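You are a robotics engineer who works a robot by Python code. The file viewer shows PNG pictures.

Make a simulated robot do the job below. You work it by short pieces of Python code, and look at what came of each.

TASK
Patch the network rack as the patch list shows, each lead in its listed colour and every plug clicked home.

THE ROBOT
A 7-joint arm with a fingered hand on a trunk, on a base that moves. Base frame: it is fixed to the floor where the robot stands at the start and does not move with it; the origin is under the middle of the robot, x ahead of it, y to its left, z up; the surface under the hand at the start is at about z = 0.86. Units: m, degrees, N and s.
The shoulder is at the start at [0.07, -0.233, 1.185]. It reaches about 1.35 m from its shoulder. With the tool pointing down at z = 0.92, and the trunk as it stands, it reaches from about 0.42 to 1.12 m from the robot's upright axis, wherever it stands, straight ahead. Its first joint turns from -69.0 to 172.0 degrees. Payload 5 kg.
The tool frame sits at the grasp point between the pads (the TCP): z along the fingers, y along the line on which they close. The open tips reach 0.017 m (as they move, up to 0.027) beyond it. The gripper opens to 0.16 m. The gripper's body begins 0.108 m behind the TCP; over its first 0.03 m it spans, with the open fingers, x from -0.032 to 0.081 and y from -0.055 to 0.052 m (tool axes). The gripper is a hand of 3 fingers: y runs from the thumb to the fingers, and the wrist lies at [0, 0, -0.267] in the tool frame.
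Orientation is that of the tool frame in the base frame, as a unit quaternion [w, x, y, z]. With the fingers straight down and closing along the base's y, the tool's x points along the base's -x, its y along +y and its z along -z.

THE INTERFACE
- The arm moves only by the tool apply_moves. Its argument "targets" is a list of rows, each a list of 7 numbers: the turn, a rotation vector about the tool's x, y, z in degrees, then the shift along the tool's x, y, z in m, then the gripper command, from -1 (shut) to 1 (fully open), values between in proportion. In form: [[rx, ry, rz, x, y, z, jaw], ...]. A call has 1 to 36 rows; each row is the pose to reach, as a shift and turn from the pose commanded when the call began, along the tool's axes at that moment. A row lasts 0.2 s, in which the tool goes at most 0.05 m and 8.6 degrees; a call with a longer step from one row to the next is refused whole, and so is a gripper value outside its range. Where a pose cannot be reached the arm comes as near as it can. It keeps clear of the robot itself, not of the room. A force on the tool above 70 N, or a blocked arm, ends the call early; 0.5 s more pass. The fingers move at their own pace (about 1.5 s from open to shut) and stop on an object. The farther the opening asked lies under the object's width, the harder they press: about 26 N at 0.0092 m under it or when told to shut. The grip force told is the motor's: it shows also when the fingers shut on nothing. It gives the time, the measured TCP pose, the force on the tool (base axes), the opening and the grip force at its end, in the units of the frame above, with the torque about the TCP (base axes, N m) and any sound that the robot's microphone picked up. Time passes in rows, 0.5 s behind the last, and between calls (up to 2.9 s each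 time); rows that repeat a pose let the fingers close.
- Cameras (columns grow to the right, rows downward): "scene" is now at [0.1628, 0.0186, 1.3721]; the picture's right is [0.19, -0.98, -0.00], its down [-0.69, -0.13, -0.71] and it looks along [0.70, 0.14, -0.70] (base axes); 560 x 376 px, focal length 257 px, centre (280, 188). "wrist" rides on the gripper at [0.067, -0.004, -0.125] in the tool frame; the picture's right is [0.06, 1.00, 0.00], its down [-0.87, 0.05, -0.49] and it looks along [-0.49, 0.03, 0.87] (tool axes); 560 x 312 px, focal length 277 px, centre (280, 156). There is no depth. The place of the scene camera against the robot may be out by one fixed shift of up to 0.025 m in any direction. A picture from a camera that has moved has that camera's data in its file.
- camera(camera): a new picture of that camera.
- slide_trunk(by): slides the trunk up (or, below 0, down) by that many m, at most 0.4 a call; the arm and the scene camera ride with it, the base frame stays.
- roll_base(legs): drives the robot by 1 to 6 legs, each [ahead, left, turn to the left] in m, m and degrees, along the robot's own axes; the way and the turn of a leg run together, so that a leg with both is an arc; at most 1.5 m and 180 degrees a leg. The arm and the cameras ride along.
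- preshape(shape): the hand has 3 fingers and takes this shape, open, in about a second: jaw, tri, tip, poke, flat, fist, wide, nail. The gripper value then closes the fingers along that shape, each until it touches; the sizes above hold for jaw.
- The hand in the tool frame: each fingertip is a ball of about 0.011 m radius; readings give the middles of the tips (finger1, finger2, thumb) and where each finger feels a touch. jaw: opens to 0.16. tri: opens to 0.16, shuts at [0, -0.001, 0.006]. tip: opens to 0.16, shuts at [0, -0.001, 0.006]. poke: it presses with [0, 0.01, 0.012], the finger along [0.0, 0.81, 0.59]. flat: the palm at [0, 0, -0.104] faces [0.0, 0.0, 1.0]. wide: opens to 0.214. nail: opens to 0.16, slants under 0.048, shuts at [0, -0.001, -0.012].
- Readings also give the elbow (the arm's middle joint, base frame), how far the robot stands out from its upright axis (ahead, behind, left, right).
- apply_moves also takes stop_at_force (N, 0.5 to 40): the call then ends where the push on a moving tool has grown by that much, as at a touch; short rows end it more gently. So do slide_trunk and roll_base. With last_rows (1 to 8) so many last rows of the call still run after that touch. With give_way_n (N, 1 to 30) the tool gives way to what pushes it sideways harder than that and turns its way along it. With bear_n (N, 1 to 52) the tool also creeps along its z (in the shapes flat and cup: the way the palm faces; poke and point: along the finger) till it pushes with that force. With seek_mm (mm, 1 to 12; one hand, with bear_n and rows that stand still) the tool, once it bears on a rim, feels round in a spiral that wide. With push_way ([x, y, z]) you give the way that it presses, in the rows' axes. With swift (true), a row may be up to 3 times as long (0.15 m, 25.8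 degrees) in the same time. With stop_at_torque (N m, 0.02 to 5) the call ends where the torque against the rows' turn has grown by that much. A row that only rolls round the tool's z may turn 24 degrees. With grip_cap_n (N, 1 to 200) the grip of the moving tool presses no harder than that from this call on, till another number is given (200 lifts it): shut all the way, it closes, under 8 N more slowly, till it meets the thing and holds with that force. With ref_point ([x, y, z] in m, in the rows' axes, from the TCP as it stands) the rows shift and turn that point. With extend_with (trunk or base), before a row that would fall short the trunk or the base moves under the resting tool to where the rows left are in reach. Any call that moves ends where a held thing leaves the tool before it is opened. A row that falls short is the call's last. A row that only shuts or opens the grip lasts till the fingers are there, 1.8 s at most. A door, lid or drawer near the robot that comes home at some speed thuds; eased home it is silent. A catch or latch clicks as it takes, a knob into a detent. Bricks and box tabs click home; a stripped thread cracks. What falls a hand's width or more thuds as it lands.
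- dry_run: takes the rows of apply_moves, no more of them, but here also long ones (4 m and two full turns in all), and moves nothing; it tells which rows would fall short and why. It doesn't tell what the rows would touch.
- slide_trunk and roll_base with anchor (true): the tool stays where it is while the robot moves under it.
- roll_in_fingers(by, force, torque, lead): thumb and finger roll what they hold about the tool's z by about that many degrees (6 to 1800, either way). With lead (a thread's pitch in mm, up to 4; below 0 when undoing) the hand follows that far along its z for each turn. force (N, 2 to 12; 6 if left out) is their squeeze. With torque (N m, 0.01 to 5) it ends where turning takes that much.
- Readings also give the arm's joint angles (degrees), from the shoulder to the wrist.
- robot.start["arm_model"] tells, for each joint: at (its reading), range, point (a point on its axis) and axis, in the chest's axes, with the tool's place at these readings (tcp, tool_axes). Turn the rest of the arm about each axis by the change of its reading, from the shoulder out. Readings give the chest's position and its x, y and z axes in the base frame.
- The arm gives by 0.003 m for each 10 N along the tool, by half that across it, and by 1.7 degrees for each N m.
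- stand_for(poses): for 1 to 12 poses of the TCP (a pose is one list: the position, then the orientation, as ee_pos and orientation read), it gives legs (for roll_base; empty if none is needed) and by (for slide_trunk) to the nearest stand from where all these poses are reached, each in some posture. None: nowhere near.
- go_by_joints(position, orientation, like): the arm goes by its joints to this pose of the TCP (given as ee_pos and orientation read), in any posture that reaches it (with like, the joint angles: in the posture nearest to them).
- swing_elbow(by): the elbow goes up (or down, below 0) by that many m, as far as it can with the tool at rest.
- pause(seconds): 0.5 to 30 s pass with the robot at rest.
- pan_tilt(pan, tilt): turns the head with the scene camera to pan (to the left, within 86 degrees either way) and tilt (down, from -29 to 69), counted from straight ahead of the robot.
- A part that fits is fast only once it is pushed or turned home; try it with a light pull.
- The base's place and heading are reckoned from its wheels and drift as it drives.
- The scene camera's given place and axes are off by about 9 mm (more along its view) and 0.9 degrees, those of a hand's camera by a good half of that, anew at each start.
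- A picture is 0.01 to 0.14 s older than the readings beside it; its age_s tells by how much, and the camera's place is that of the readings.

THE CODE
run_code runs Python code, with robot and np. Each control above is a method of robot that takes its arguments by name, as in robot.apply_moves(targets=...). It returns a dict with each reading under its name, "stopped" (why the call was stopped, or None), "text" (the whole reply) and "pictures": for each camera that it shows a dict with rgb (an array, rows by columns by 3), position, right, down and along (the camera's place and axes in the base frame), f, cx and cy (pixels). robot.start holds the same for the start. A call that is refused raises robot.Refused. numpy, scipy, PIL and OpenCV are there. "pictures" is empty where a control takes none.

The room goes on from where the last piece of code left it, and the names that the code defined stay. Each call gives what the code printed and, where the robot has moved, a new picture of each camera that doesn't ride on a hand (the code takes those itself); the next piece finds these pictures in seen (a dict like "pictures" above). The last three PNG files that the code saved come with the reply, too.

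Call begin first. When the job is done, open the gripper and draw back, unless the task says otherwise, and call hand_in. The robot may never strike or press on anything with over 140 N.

Request:
begin()

```text
The code runs in /workdir/runs/start0.
clock: 0.0
ee_pos: [0.732, 0.0791, 1.2058]
orientation: [-0.001, 0.0, 1.0, 0.0]
force: [-0.6, -0.9, 0.2]
moment: [-0.02, 0.01, 0.02]
finger_gap: 0.16
gripper_force: 0.0
shape: jaw
fingertips: [[0.0154, 0.0898, 0.0064], [-0.0154, 0.0906, 0.0066], [0.0, -0.092, 0.0052]]
joint angles: [132.5, 9.4, -107.2, 87.4, -83.7, 42.0, 73.8]
elbow: [0.4905, -0.2873, 1.5541]
trunk travel left (down, up): [-0.575, 0.365]
robot x, y, heading: [0.0, -0.0023, -0.2]
stands out: [0.794, 0.28, 0.28, 0.377]
chest position: [0.0047, -0.003, 1.1832]
chest axes: [[1.0, 0.0, -0.0045], [0.0, 1.0, 0.0018], [0.0045, -0.0018, 1.0]]
head pan, tilt: [11.1, 44.5]
at 0 s; pictures: scene
```

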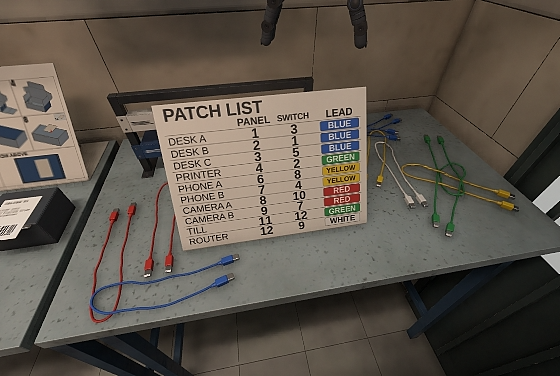

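```python
from PIL import Image
import json
print(robot.start.keys())
print(robot.start['text'])
print(robot.start['arm_model'])
def save(p, name, s=2, box=None):
    im = Image.fromarray(p['rgb'])
    if box: im = im.crop(box)
    im = im.resize((int(im.width*s), int(im.height*s)), Image.LANCZOS)
    im.save(name)
r = robot.camera(camera='scene'); ps = r['pictures']['scene']
r = robot.camera(camera='wrist'); pw = r['pictures']['wrist']
print({k:v for k,v in ps.items() if k!='rgb'})
print({k:v for k,v in pw.items() if k!='rgb'})
save(ps,'s.png',3); save(pw,'w.png',3)
```

```text
dict_keys(['stopped', 'text', 'clock', 'ee_pos', 'orientation', 'force', 'moment', 'finger_gap', 'gripper_force', 'shape', 'fingertips', 'joint angles', 'elbow', 'trunk travel left (down, up)', 'robot x, y, heading', 'stands out', 'chest position', 'chest axes', 'head pan, tilt', 'pictures', 'arm_model'])
clock: 0.0
ee_pos: [0.732, 0.0791, 1.2058]
orientation: [-0.001, 0.0, 1.0, 0.0]
force: [-0.6, -0.9, 0.2]
moment: [-0.02, 0.01, 0.02]
finger_gap: 0.16
gripper_force: 0.0
shape: jaw
fingertips: [[0.0154, 0.0898, 0.0064], [-0.0154, 0.0906, 0.0066], [0.0, -0.092, 0.0052]]
joint angles: [132.5, 9.4, -107.2, 87.4, -83.7, 42.0, 73.8]
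elbow: [0.4905, -0.2873, 1.5541]
trunk travel left (down, up): [-0.575, 0.365]
robot x, y, heading: [0.0, -0.0023, -0.2]
stands out: [0.794, 0.28, 0.28, 0.377]
chest position: [0.0047, -0.003, 1.1832]
chest axes: [[1.0, 0.0, -0.0045], [0.0, 1.0, 0.0018], [0.0045, -0.0018, 1.0]]
head pan, tilt: [11.1, 44.5]
{'at': [132.51, 9.39, -107.19, 87.35, -83.68, 41.96, 73.83], 'range': [[-66.0, 170.0], [-23.0, 147.0], [-147.0, 147.0], [2.0, 144.0], [-84.0, 84.0], [-115.0, 115.0], [-172.0, 172.0]], 'point': [[0.0647, -0.1432, 0.0011], [0.0647, -0.2311, 0.0012], [0.1867, -0.2584, 0.1142], [0.4833, -0.2865, 0.3734], [0.6577, 0.1019, 0.3641], [0.7188, 0.0841, 0.2946], [0.7192, 0.0839, 0.2396]], 'axis': [[0.0, -1.0, 0.0018], [0.679, -0.0013, -0.7341], [0.7243, -0.1619, 0.6702], [-0.6133, 0.2929, 0.7336], [0.709, -0.2052, 0.6747], [0.2786, 0.9604, -0.0006], [0.0078, -0.0029, -1.0]], 'slides': [False, False, False, False, False, False, False], 'tcp': [0.7208, 0.0833, 0.0278], 'tool_axes': [[-1.0, 0.0002, -0.0078], [0.0002, 1.0, -0.0029], [0.0078, -0.0029, -1.0]]}
{'position': array([0.1628, 0.0186, 1.3721]), 'right': array([ 0.1932, -0.9812, -0.0026]), 'down': array([-0.6905, -0.1341, -0.7108]), 'along': array([ 0.697 ,  0.1391, -0.7034]), 'f': 257.0, 'cx': 280.0, 'cy': 188.0, 'age_s': 0.102}
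{'position': array([0.6651, 0.076 , 1.328 ]), 'right': array([-0.0618,  0.9981, -0.    ]), 'down': array([0.8697, 0.0539, 0.4906]), 'along': array([ 0.4896,  0.0303, -0.8714]), 'f': 276.9, 'cx': 280.0, 'cy': 156.0, 'age_s': 0.094}
at 0 s; pictures: s.png, w.png
```

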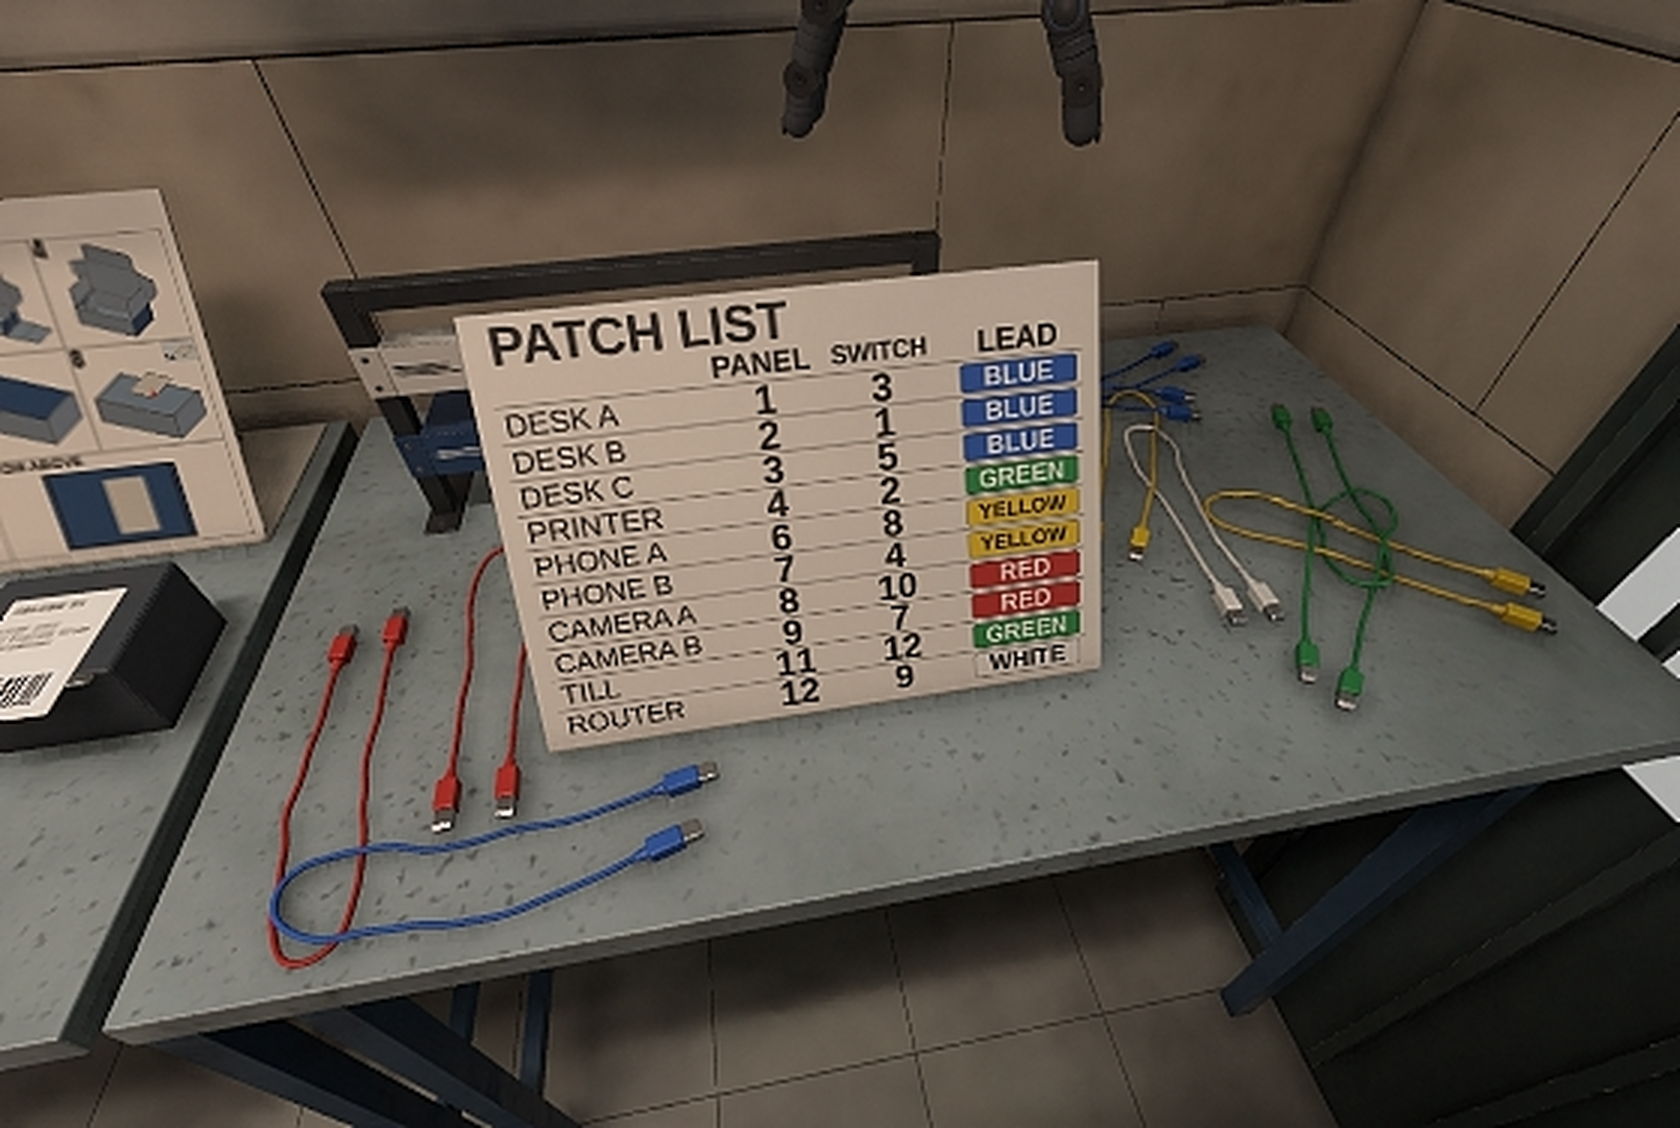

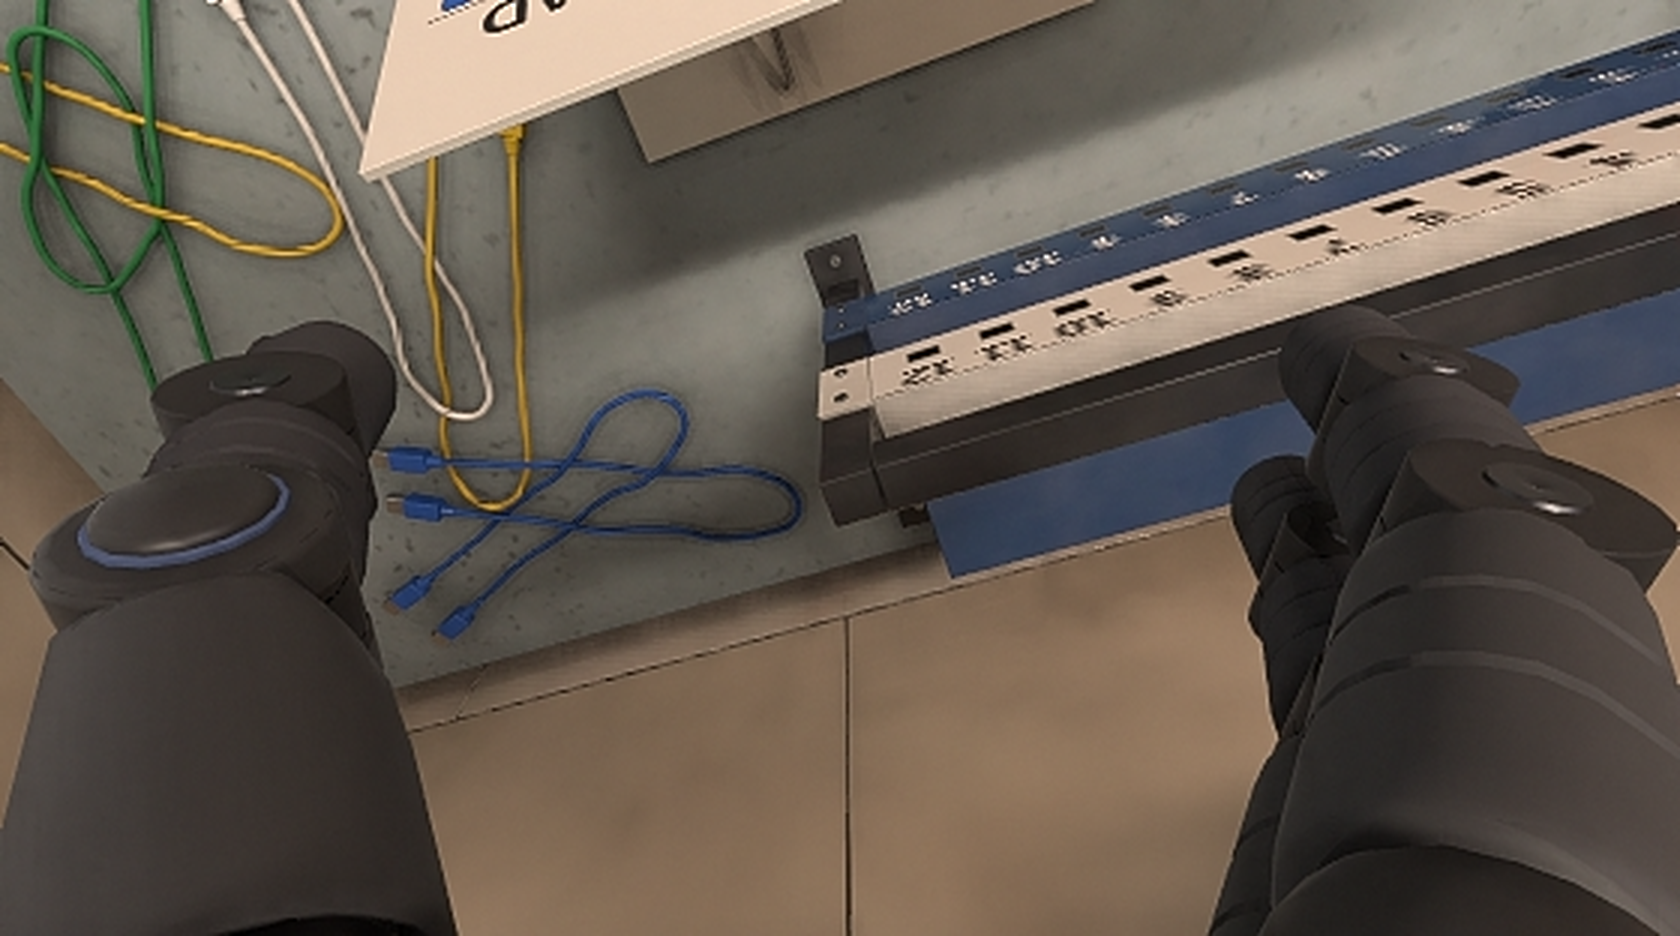

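```python
from scipy.spatial.transform import Rotation as Rot, Slerp
import cv2, time
np.set_printoptions(precision=4, suppress=True, linewidth=150)
def ray(p,u,v):
    d = p['along'] + p['right']*(u-p['cx'])/p['f'] + p['down']*(v-p['cy'])/p['f']
    return np.array(p['position']), d/np.linalg.norm(d)
def onz(p,u,v,z=0.86):
    o,d = ray(p,u,v); return o + d*(z-o[2])/d[2]
def proj(p,X):
    d = np.array(X)-p['position']; w = d@p['along']
    return np.array([p['cx']+p['f']*(d@p['right'])/w, p['cy']+p['f']*(d@p['down'])/w])
def tri(obs):
    A=np.zeros((3,3)); b=np.zeros(3)
    for p,u,v in obs:
        o,d=ray(p,u,v); M=np.eye(3)-np.outer(d,d); A+=M; b+=M@o
    X=np.linalg.solve(A,b)
    return X,[np.round(proj(p,X)-np.array([u,v]),1) for p,u,v in obs]
for n,(u,v) in dict(tblFL=(105,1030),tblFR=(1680,745),tblBR=(1270,325),tblBL=(375,420),signBL=(550,750),signBR=(1100,665),rackfootL=(440,530),bluep1=(690,778),bluep2=(680,838),red1=(342,645),green=(1350,690),yel=(1525,618)).items():
    print(n,onz(ps,u/3,v/3))
print('sign TR', tri([(ps,1098/3,261/3),(pw,362/3,175/3)]))
print('rack TR', tri([(ps,938/3,235/3),(pw,835/3,520/3)]))
print('blue', tri([(ps,1165/3,349/3),(pw,455/3,622/3)]))
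for n,(u,v) in dict(rackfoot=(835,262),signbase=(648,160),signbase2=(1090,3)).items():
    print(n,onz(pw,u/3,v/3))
```

```text
tblFL [0.206  0.4686 0.86  ]
tblFR [ 0.6    -0.5453  0.86  ]
tblBR [ 1.2396 -0.3688  0.86  ]
tblBL [0.8012 0.6988 0.86  ]
signBL [0.431  0.2974 0.86  ]
signBR [ 0.5942 -0.1158  0.86  ]
rackfootL [0.6417 0.518  0.86  ]
bluep1 [0.4289 0.1852 0.86  ]
bluep2 [0.3834 0.1767 0.86  ]
red1 [0.4924 0.5191 0.86  ]
green [ 0.6067 -0.313   0.86  ]
yel [ 0.7188 -0.4844  0.86  ]
sign TR (array([ 0.7069, -0.0411,  1.1408]), [array([-6.9,  3.1]), array([-24.4,   2.7])])
rack TR (array([0.8004, 0.0732, 1.1204]), [array([-4. , -0.1]), array([-10.8,   0.2])])
blue (array([ 1.0501, -0.1804,  0.898 ]), [array([-6. ,  2.4]), array([-11.1,   3.5])])
rackfoot [0.7944 0.0811 0.86  ]
signbase [ 0.7457 -0.0219  0.86  ]
signbase2 [0.6586 0.1987 0.86  ]
at 0 s; pictures: none, as the robot has not moved
```

```python
ims=[]
for pan,tilt in [(55,30),(10,0),(-45,30),(10,62)]:
    r=robot.pan_tilt(pan=pan,tilt=tilt)
    p=r['pictures'].get('scene') or robot.camera(camera='scene')['pictures']['scene']
    ims.append(p['rgb'])
Image.fromarray(np.vstack([np.hstack(ims[:2]),np.hstack(ims[2:])])).resize((1680,1128),Image.LANCZOS).save('a.png')
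r=robot.pan_tilt(pan=11,tilt=44.5)
print(r['text'])
```

```text
clock: 7.5
ee_pos: [0.7321, 0.0787, 1.2057]
orientation: [-0.001, 0.0, 1.0, 0.001]
force: [0.6, 0.3, -0.5]
moment: [-0.01, -0.01, 0.0]
finger_gap: 0.16
gripper_force: 0.0
shape: jaw
fingertips: [[0.0154, 0.0898, 0.0064], [-0.0154, 0.0906, 0.0066], [0.0, -0.092, 0.0052]]
joint angles: [132.5, 9.4, -107.2, 87.4, -83.7, 42.0, 73.8]
elbow: [0.49, -0.2914, 1.5542]
trunk travel left (down, up): [-0.575, 0.365]
robot x, y, heading: [0.0, -0.0023, -0.2]
stands out: [0.794, 0.28, 0.28, 0.378]
chest position: [0.0047, -0.003, 1.1832]
chest axes: [[1.0, 0.0, -0.0045], [0.0, 1.0, 0.0018], [0.0045, -0.0018, 1.0]]
head pan, tilt: [10.9, 44.6]
at 8 s; pictures: scene, a.png
```

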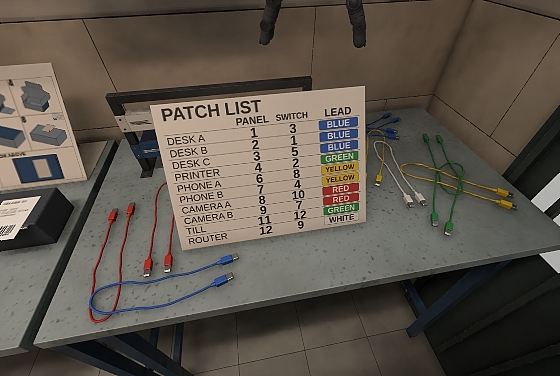

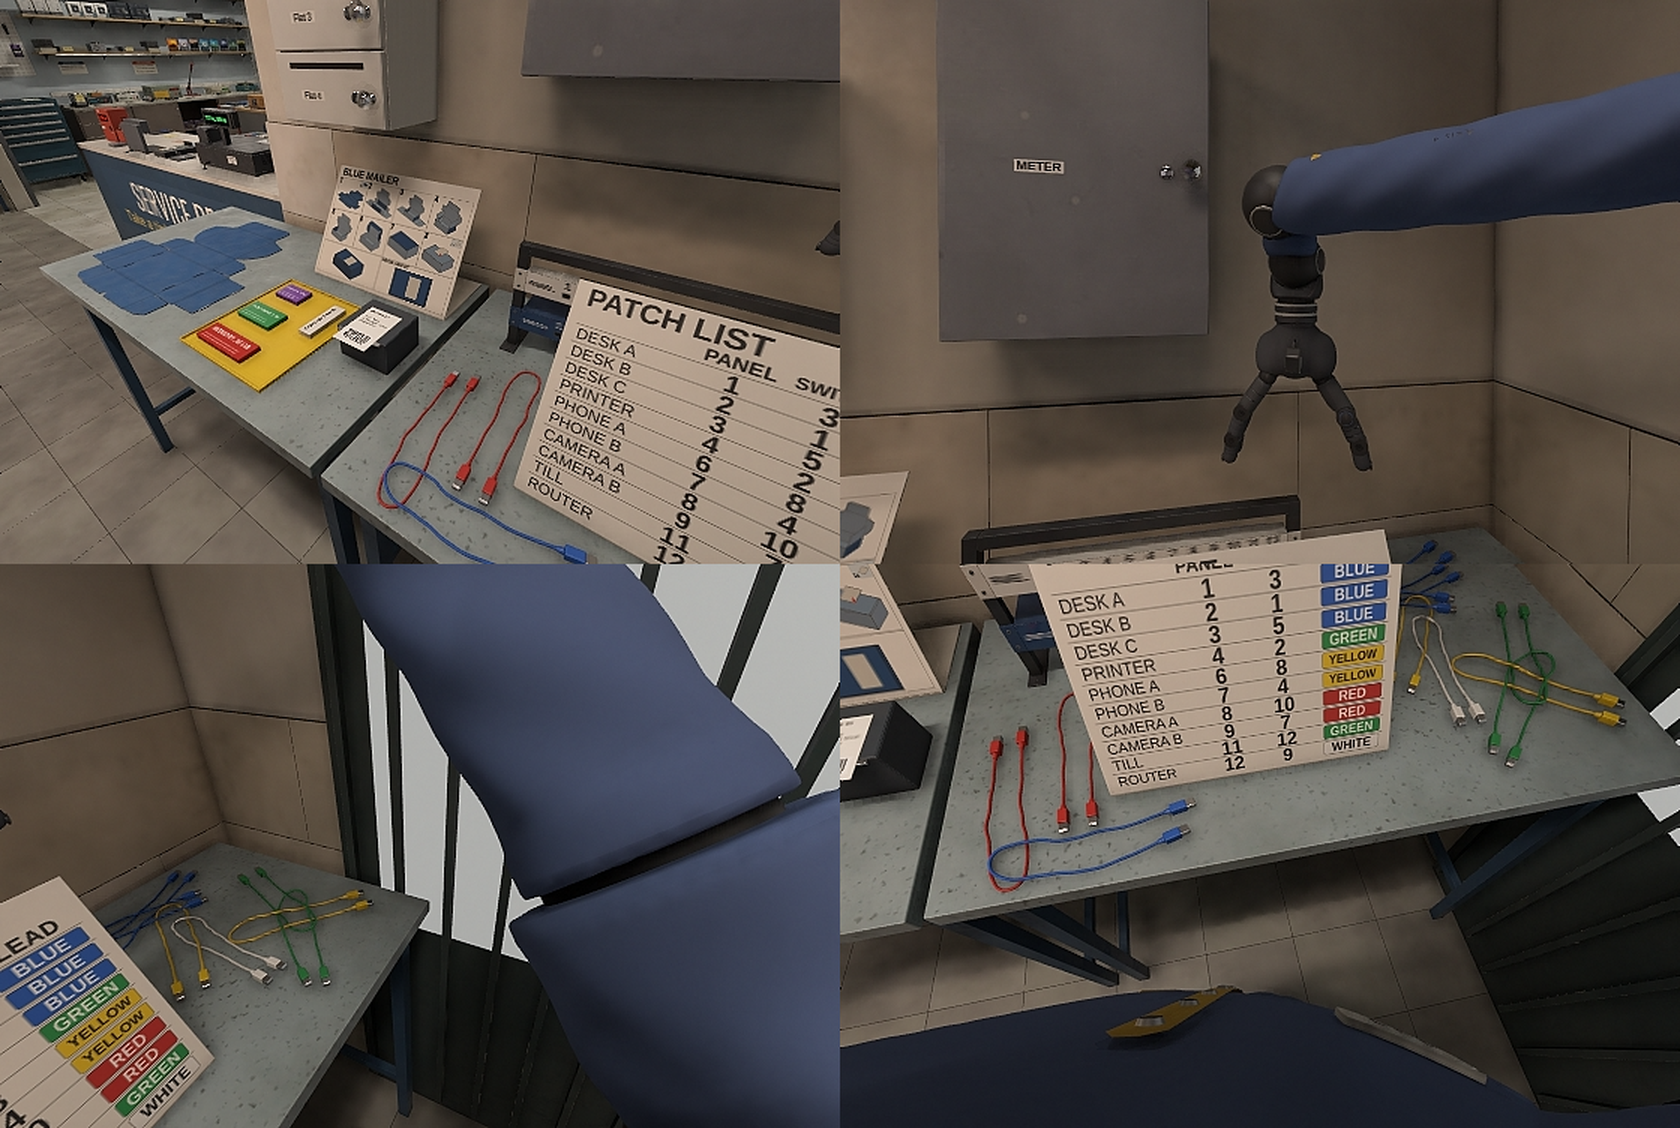

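```python
def q2R(q): return Rot.from_quat([q[1],q[2],q[3],q[0]])
def R2q(R):
    x,y,z,w=R.as_quat(); return [float(w),float(x),float(y),float(z)]
class S: pass
st=S(); st.r=r; st.jaw=1.0
st.p=np.array(r['ee_pos']); st.R=q2R(r['orientation'])
def upd(r, cmd=None):
    st.r=r
    pm=np.array(r['ee_pos']); Rm=q2R(r['orientation'])
    st.pm=pm; st.Rm=Rm
    if cmd is None or r['stopped']:
        st.p=pm; st.R=Rm
    else:
        st.p,st.R=cmd
    return r
upd(r)
def brief(r=None):
    r=r or st.r
    extra=[l for l in r['text'].split('\n') if not l.startswith(('clock','ee_pos','orientation','force:','moment','finger_gap','gripper_force','shape','fingertips','joint angles','elbow','trunk travel','robot x','stands out','chest','head pan','at '))]
    print('t',r['clock'],'p',r['ee_pos'],'F',r['force'],'M',r['moment'],'gap',r['finger_gap'],'gf',r['gripper_force'],'J',r['joint angles'],'stop',r['stopped'],extra)
def rows_to(wps, step=0.04, ang=7.5, p0=None, R0=None):
    # wps: list of (p,R,jaw) absolute
    p0=st.p if p0 is None else p0; R0=st.R if R0 is None else R0
    out=[]; pa,Ra=p0,R0
    for p,R,j in wps:
        p=np.array(p,float)
        rv=(Ra.inv()*R).as_rotvec()
        n=max(1,int(np.ceil(max(np.linalg.norm(p-pa)/step, np.degrees(np.linalg.norm(rv))/ang)-1e-9)))
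        for i in range(1,n+1):
            out.append((pa+(p-pa)*i/n, Ra*Rot.from_rotvec(rv*i/n), j))
        pa,Ra=p,R
    return out
def rel(rows):
    return [[*map(float,np.degrees((st.R.inv()*R).as_rotvec())), *map(float,st.R.inv().apply(p-st.p)), float(j)] for p,R,j in rows]
def path(wps, step=0.04, ang=7.5, hold=0, **kw):
    rows=rows_to(wps,step,ang); rows+= [rows[-1]]*hold
    while rows:
        ch,rows=rows[:36],rows[36:]
        r=robot.apply_moves(targets=rel(ch),**kw)
        st.jaw=ch[-1][2]
        upd(r,(ch[-1][0],ch[-1][1]))
        if r['stopped']:
            print('STOPPED:',r['stopped']); break
    return r
def go(p=None,R=None,jaw=None,**kw):
    return path([(st.p if p is None else p, st.R if R is None else R, st.jaw if jaw is None else jaw)],**kw)
def dry(wps):
    rows=rows_to(wps,0.1,20)
    r=robot.dry_run(targets=rel(rows[:36])); return r['text']
def wcam(): return robot.camera(camera='wrist')['pictures']['wrist']
def scam(): return robot.camera(camera='scene')['pictures']['scene']
def Rdown(yaw,pitch=0):
    # yaw: heading of tool -x ; pitch: tool z leans toward the heading
    return Rot.from_euler('z',yaw,degrees=True)*Rot.from_euler('y',-pitch,degrees=True)*Rot.from_matrix([[-1,0,0],[0,1,0],[0,0,-1]])
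TH=21.0
def T(n,l,z):
    c,s=np.cos(np.radians(TH)),np.sin(np.radians(TH)); return np.array([c*n-s*l,s*n+c*l,z])
def Ti(p):
    c,s=np.cos(np.radians(TH)),np.sin(np.radians(TH)); return np.array([c*p[0]+s*p[1],-s*p[0]+c*p[1],p[2]])
print(Ti(st.p))
for n,X in dict(FL=[0.206,0.4686,0.86],FR=[0.6,-0.5453,0.86],BR=[1.2396,-0.3688,.86],BL=[0.8012,0.6988,.86],sL=[0.431,0.2974,.86],sR=[0.5942,-0.1158,.86],rL=[0.6417,0.518,.86],rR=[0.7944,0.0811,.86]).items(): print(n,Ti(X))
print(dry([(T(0.62,-0.10,1.25),Rdown(TH),1)]))
print(dry([(T(0.62,-0.10,1.25),Rdown(TH),1),(T(0.62,0.2,1.25),Rdown(TH),1)]))
```

```text
[ 0.7117 -0.1889  1.2057]
FL [0.3602 0.3637 0.86  ]
FR [ 0.3647 -0.7241  0.86  ]
BR [ 1.0251 -0.7885  0.86  ]
BL [0.9984 0.3653 0.86  ]
sL [0.509  0.1232 0.86  ]
sR [ 0.5132 -0.3211  0.86  ]
rL [0.7847 0.2536 0.86  ]
rR [ 0.7707 -0.209   0.86  ]
every row is in reach
fingertips at the last pose, as now bent (base frame): [[0.567, 0.209, 1.243], [0.595, 0.22, 1.243], [0.646, 0.045, 1.246]]
would fall short: row 5 (row 5: the arm would meet the robot's body; short by 0.033 m and 0.0 degrees; the last pose is in reach with the trunk moved by 0.1 m; with extend_with the robot looks for a place from which the rows are in reach)
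fingertips at the last pose, as now bent (base frame): [[0.459, 0.489, 1.243], [0.487, 0.5, 1.243], [0.538, 0.325, 1.245]]
at 8 s; pictures: scene
```

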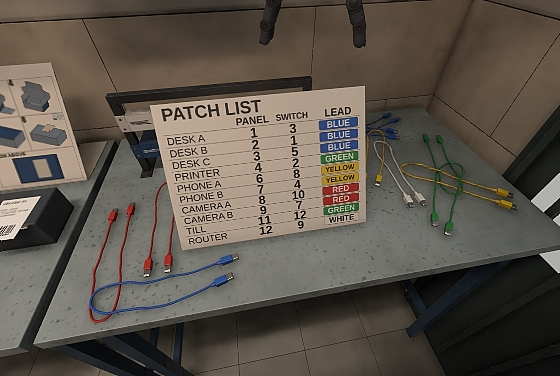

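```python
def flip(p): return p['rgb'][::-1,::-1]
def savew(p,name,s=3):
    Image.fromarray(flip(p)).resize((int(560*s),int(312*s)),Image.LANCZOS).save(name)
W={}
go(T(0.66,-0.19,1.25)); brief()
go(T(0.62,-0.10,1.25),Rdown(TH)); brief(); W['a']=wcam()
print(dry([(T(0.62,-0.42,1.25),Rdown(TH+90),1)]))
go(T(0.62,-0.42,1.25),Rdown(TH+90)); brief(); W['b']=wcam()
save(W['a'],'a.png',3); save(W['b'],'b.png',3)
```

```text
t 9.1 p [0.6829, 0.0614, 1.2521] F [-0.5, -0.4, -0.9] M [0.0, 0.0, -0.01] gap 0.1601 gf 0.0 J [142.6, 10.7, -113.4, 93.7, -75.8, 50.4, 78.5] stop None ["joints allow a turn about the tool's z of: [90.0, -270.0]"]
t 10.9 p [0.6128, 0.1307, 1.2493] F [-1.6, 0.0, 0.1] M [0.0, 0.01, -0.01] gap 0.1601 gf 0.0 J [146.3, 6.8, -111.2, 98.7, -67.5, 52.7, 71.1] stop None ["joints allow a turn about the tool's z of: [100.0, -270.0]"]
every row is in reach
fingertips at the last pose, as now bent (base frame): [[0.649, -0.215, 1.245], [0.638, -0.187, 1.245], [0.813, -0.135, 1.247]]
t 13.8 p [0.726, -0.1688, 1.2509] F [-0.3, 0.8, -0.2] M [0.0, -0.03, -0.01] gap 0.1601 gf 0.1 J [151.3, 22.0, -134.3, 98.0, -69.9, 52.0, -48.5] stop None ["joints allow a turn about the tool's z of: [220.0, -130.0]"]
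at 14 s; pictures: scene, a.png, b.png
```

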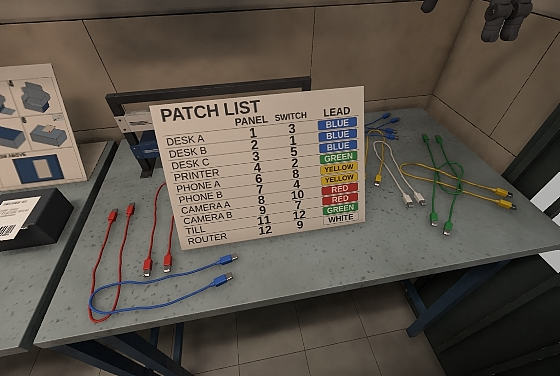

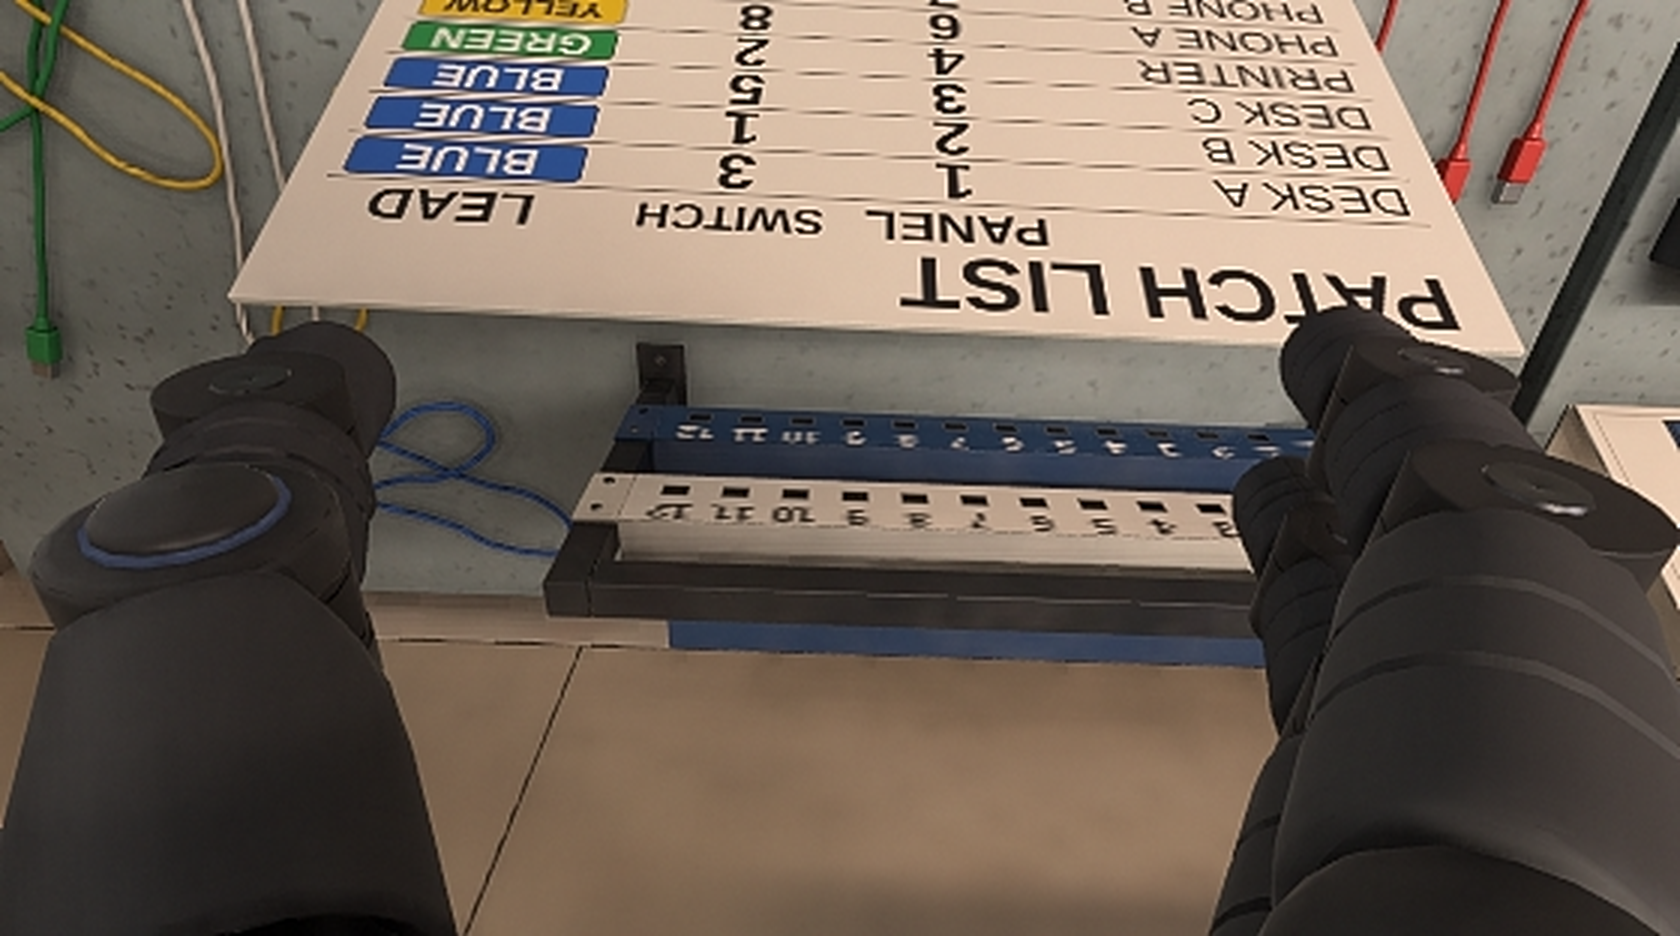

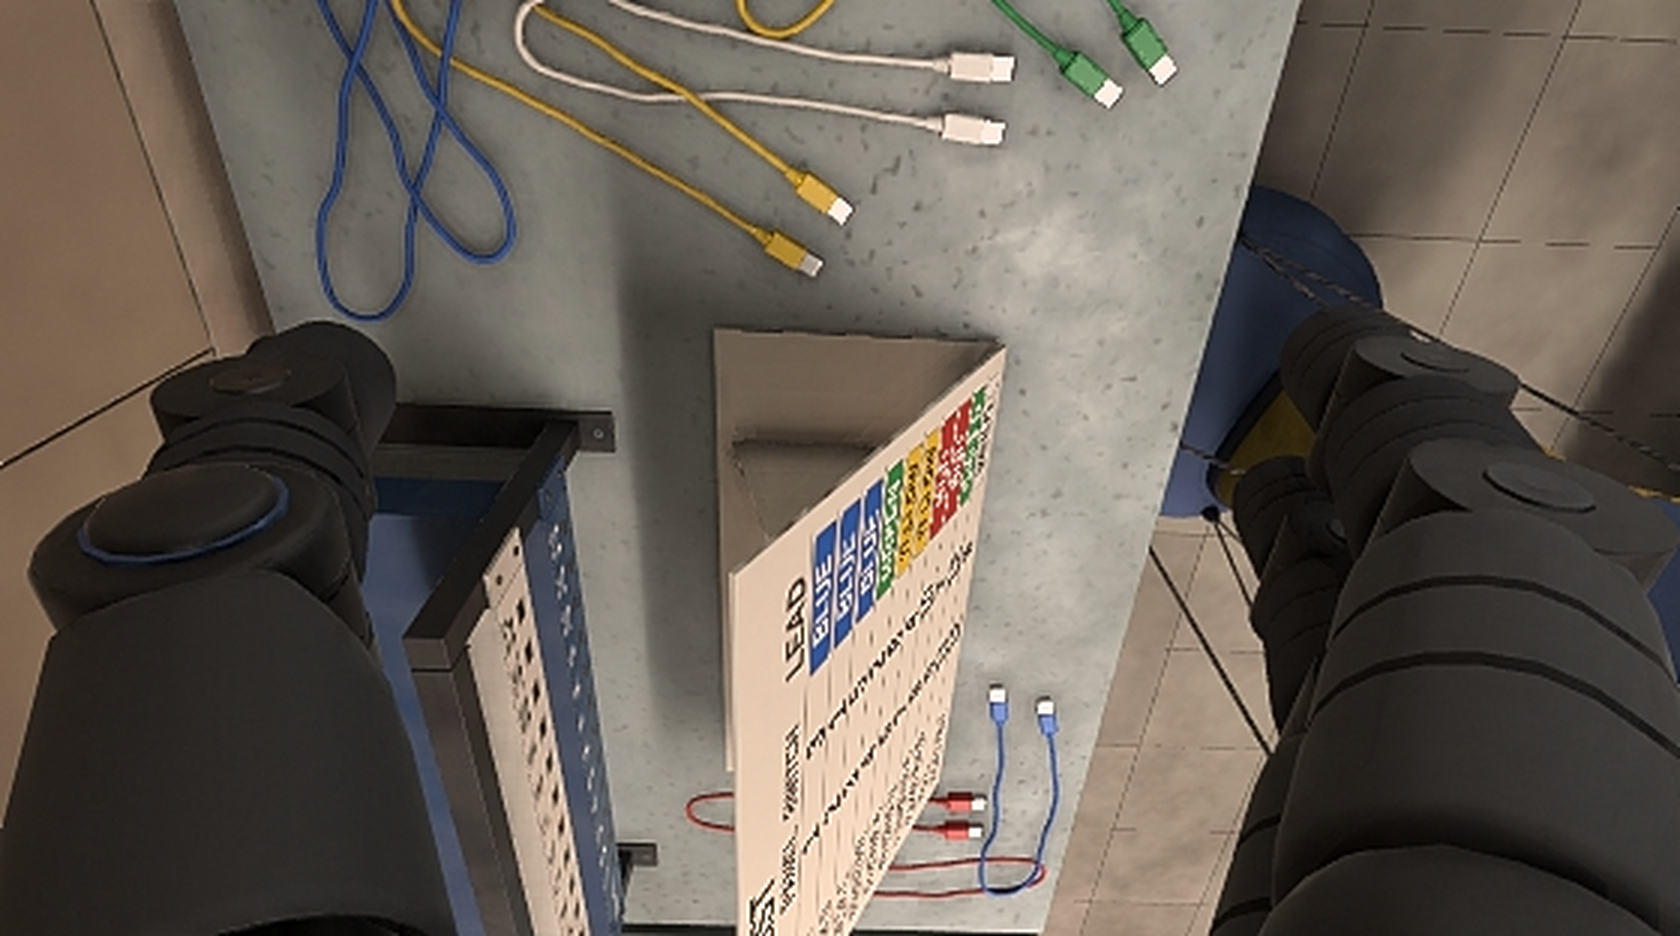

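```python
r=upd(robot.slide_trunk(by=0.25)); brief()
SC={}
for pan,tilt in [(65,55),(20,60),(-15,55)]:
    r=upd(robot.pan_tilt(pan=pan,tilt=tilt)); SC[pan]=scam()
def ortho(p,n0,n1,l0,l1,z=0.86,res=0.001):
    nn=np.arange(n1,n0,-res); ll=np.arange(l1,l0,-res)
    N,L=np.meshgrid(nn,ll,indexing='ij')
    c,s=np.cos(np.radians(TH)),np.sin(np.radians(TH))
    X=np.stack([c*N-s*L,s*N+c*L,np.full_like(N,z)],-1)-p['position']
    w=X@p['along']; w=np.where(w<0.01,np.nan,w)
    u=p['cx']+p['f']*(X@p['right'])/w-0.5; v=p['cy']+p['f']*(X@p['down'])/w-0.5
    u=np.nan_to_num(u,nan=-9); v=np.nan_to_num(v,nan=-9)
    return cv2.remap(p['rgb'],u.astype('f4'),v.astype('f4'),cv2.INTER_CUBIC)
def grid(im,n1,l1,res,stepm=0.1):
    im=np.ascontiguousarray(im); h,w=im.shape[:2]
    for k in np.arange(np.floor((n1-h*res)/stepm),np.ceil(n1/stepm)+1):
        y=int(round((n1-k*stepm)/res)); cv2.line(im,(0,y),(12,y),(255,255,0),1); cv2.putText(im,'%.2f'%(k*stepm),(14,y+4),0,0.45,(255,255,0),1)
        for j in np.arange(np.floor((l1-w*res)/stepm),np.ceil(l1/stepm)+1):
            x=int(round((l1-j*stepm)/res)); cv2.drawMarker(im,(x,y),(255,0,255),cv2.MARKER_CROSS,6,1)
    for j in np.arange(np.floor((l1-w*res)/stepm),np.ceil(l1/stepm)+1):
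        x=int(round((l1-j*stepm)/res)); cv2.putText(im,'%.2f'%(j*stepm),(x-18,14),0,0.45,(255,255,0),1)
    return im
Image.fromarray(grid(ortho(SC[65],0.25,1.1,0.0,1.5),1.1,1.5,0.001)).save('a.png')
Image.fromarray(grid(ortho(SC[20],0.25,1.1,-0.85,0.6),1.1,0.6,0.001)).save('b.png')
save(SC[65],'c.png',2.5)
```

```text
t 17.4 p [0.7282, -0.1689, 1.4992] F [0.1, -0.1, 0.1] M [0.03, 0.0, -0.04] gap 0.1601 gf 0.0 J [151.2, 22.0, -134.1, 97.8, -70.3, 51.9, -48.5] stop None []
at 22 s; pictures: scene, a.png, b.png, c.png
```

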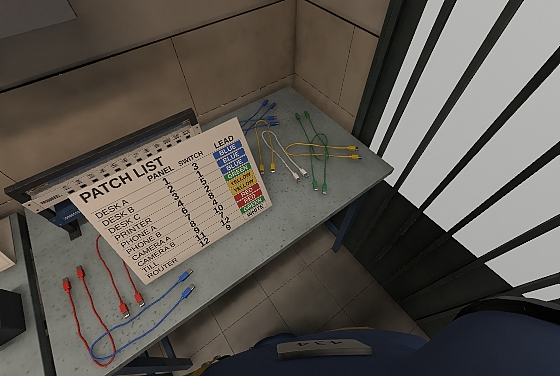

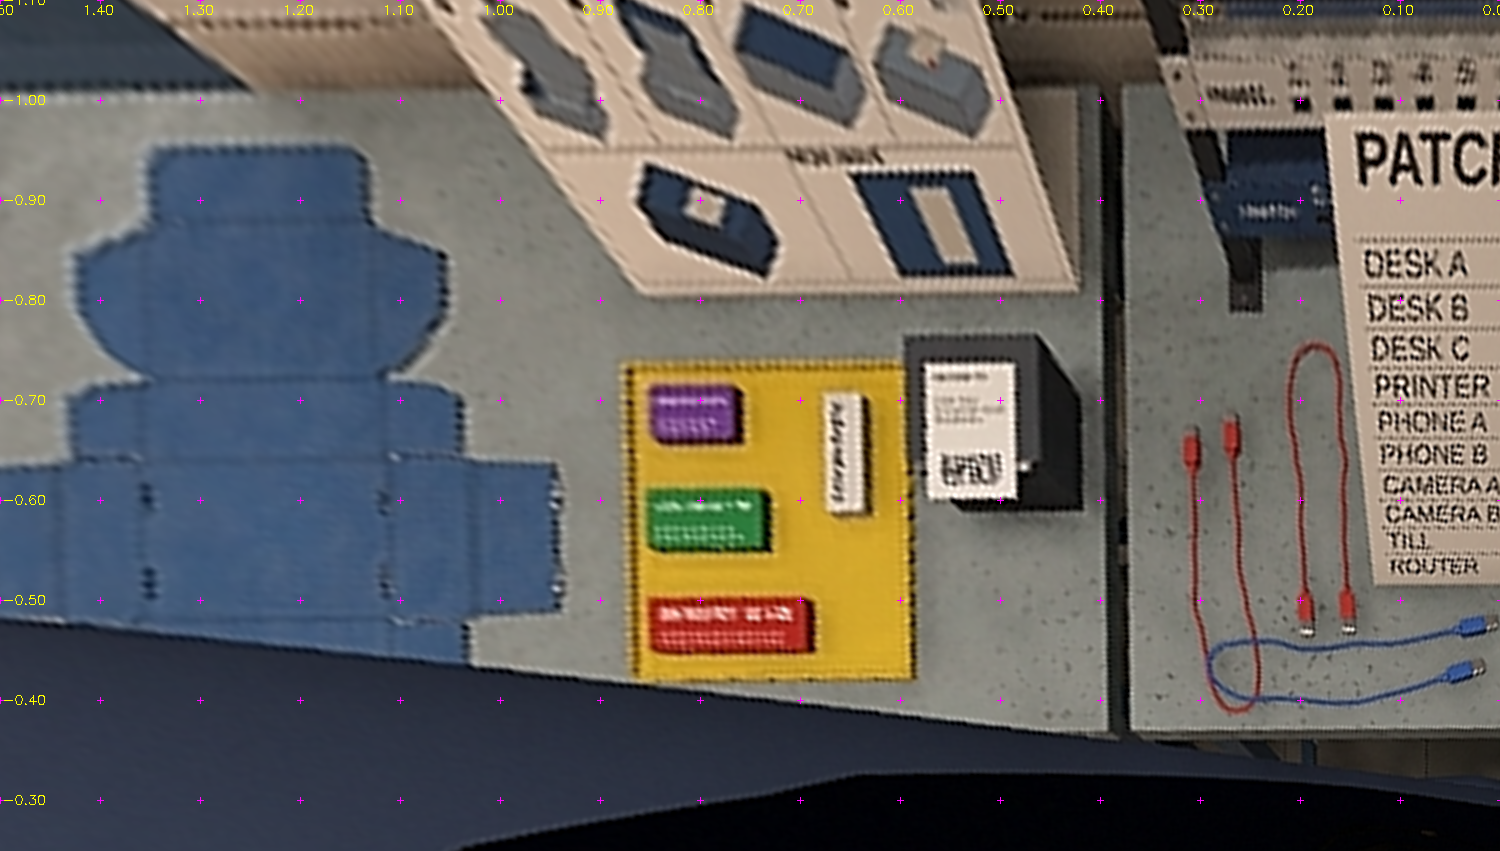

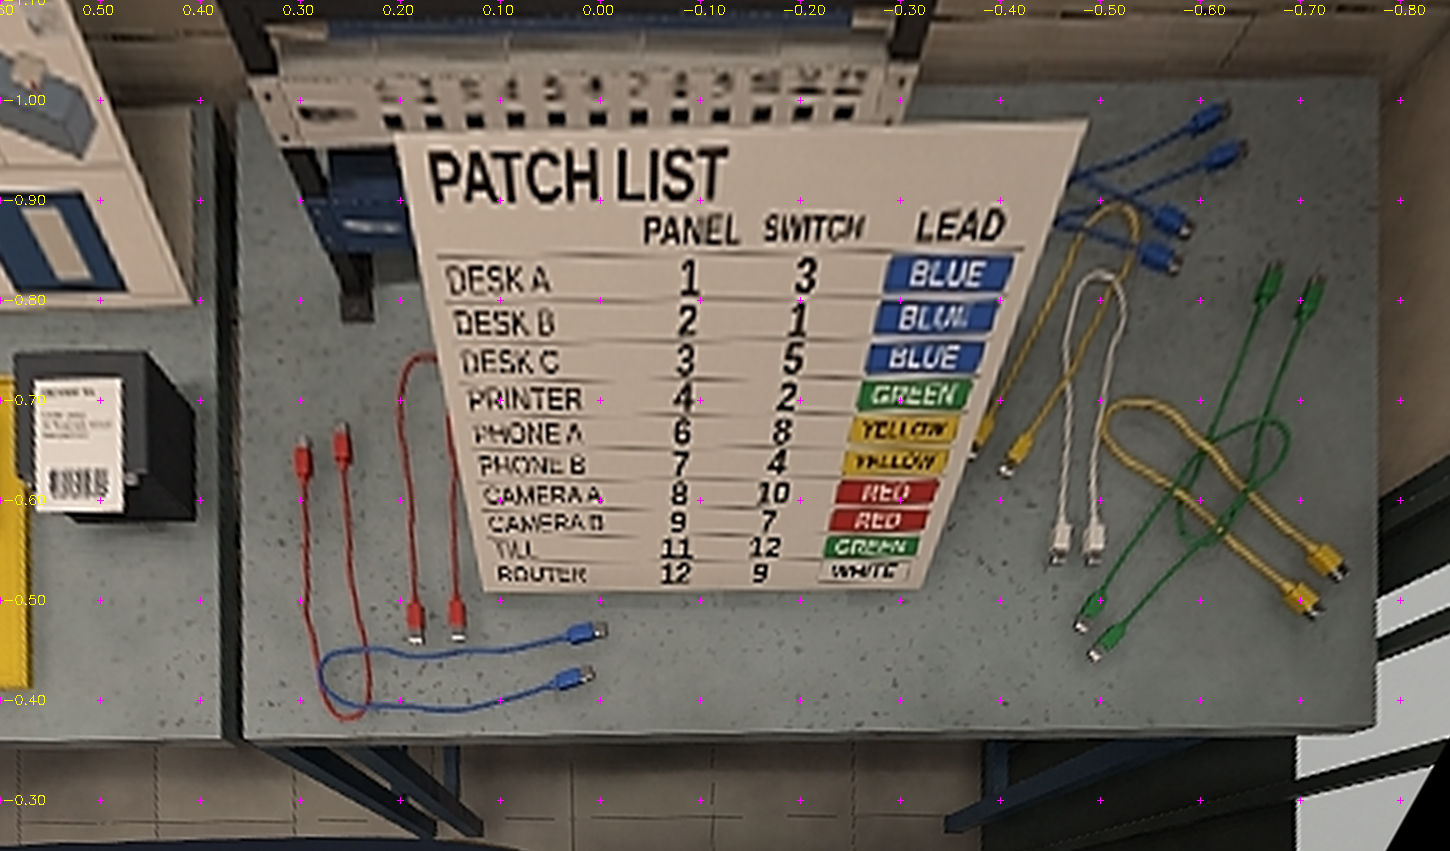

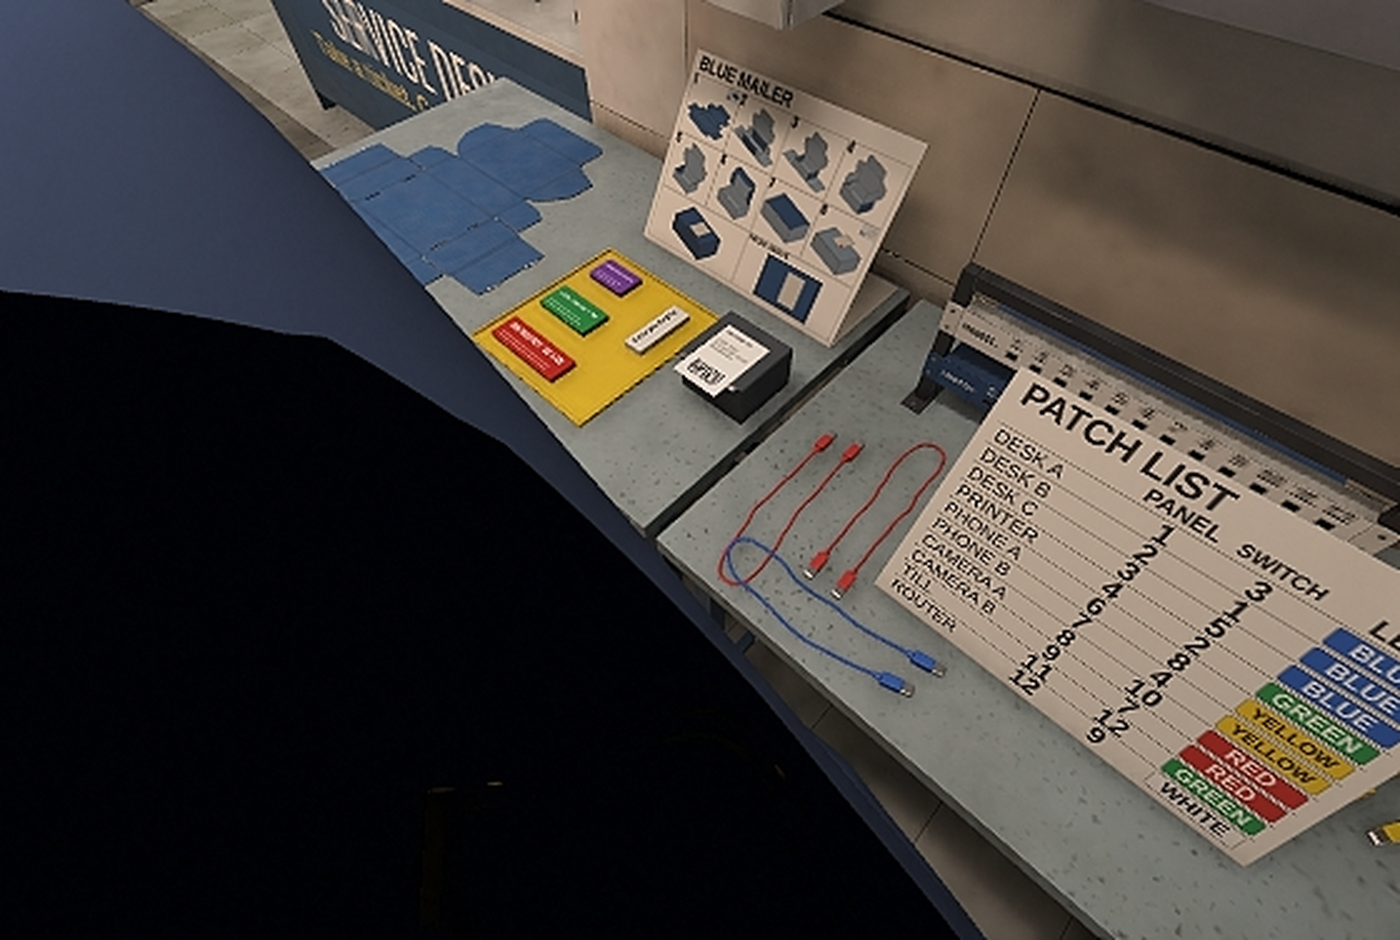

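```python
r=upd(robot.slide_trunk(by=-0.2)); r=upd(robot.pan_tilt(pan=-5,tilt=45))
CAL=[]
def snap():
    p=wcam(); p['tcp']=st.pm.copy(); p['R']=st.Rm; return p
views=[(0.62,-0.54,1.15,90,0),(0.62,-0.56,1.02,90,0),(0.62,-0.54,1.03,135,0),(0.62,-0.54,1.05,180,0),(0.66,-0.54,1.03,180,-20),(0.62,-0.54,1.08,90,0),(0.60,-0.54,1.03,45,0),(0.6,-0.54,1.03,0,0),(0.70,-0.54,1.03,0,-15),(0.62,-0.54,1.03,0,15),(0.62,-0.52,1.05,-45,0)]
go(T(0.62,-0.54,1.28))
for n,l,z,y,pt in views:
    t=dry([(T(n,l,z),Rdown(TH+y,pt),1)])
    if not t.startswith('every'): print('skip',y,pt,t); continue
    go(T(n,l,z),Rdown(TH+y,pt),hold=2); CAL.append(snap()); brief(); print('  elbow',Ti(st.r['elbow']))
    if st.r['stopped']: break
def mosaic(ims,cols,name,s=1):
    ims=list(ims)
    while len(ims)%cols: ims.append(np.zeros_like(ims[0]))
    m=np.vstack([np.hstack(ims[i:i+cols]) for i in range(0,len(ims),cols)])
    Image.fromarray(m).resize((int(m.shape[1]*s),int(m.shape[0]*s)),Image.LANCZOS).save(name)
mosaic([p['rgb'] for p in CAL],3,'a.png')
```

```text
t 30.1 p [0.7723, -0.2842, 1.1486] F [-0.2, -0.8, 0.5] M [-0.01, 0.03, 0.01] gap 0.1601 gf 0.0 J [139.8, 32.9, -135.3, 99.8, -69.9, 37.0, -54.1] stop None ['mean force: [0.01, 0.01, -0.37]', "joints allow a turn about the tool's z of: [230.0, -120.0]"]
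  elbow [ 0.1948 -0.6255  1.5896]
STOPPED: stopped in row 3: the arm was blocked (forearm on something outside); the commanded pose is now the measured one
t 31.1 p [0.7748, -0.2898, 1.1001] F [0.8, 0.7, -0.2] M [0.03, 0.0, 0.0] gap 0.1601 gf 0.0 J [135.4, 35.4, -133.5, 101.1, -69.7, 32.1, -53.5] stop stopped in row 3: the arm was blocked (forearm on something outside); the commanded pose is now the measured one ["joints allow a turn about the tool's z of: [230.0, -120.0]", 'the forearm leant on something, up to 46 N', 'stops so far: 1', 'stopped in row 3: the arm was blocked (forearm on something outside); the commanded pose is now the measured one']
  elbow [ 0.2018 -0.6502  1.5569]
at 31 s; pictures: scene, a.png
```

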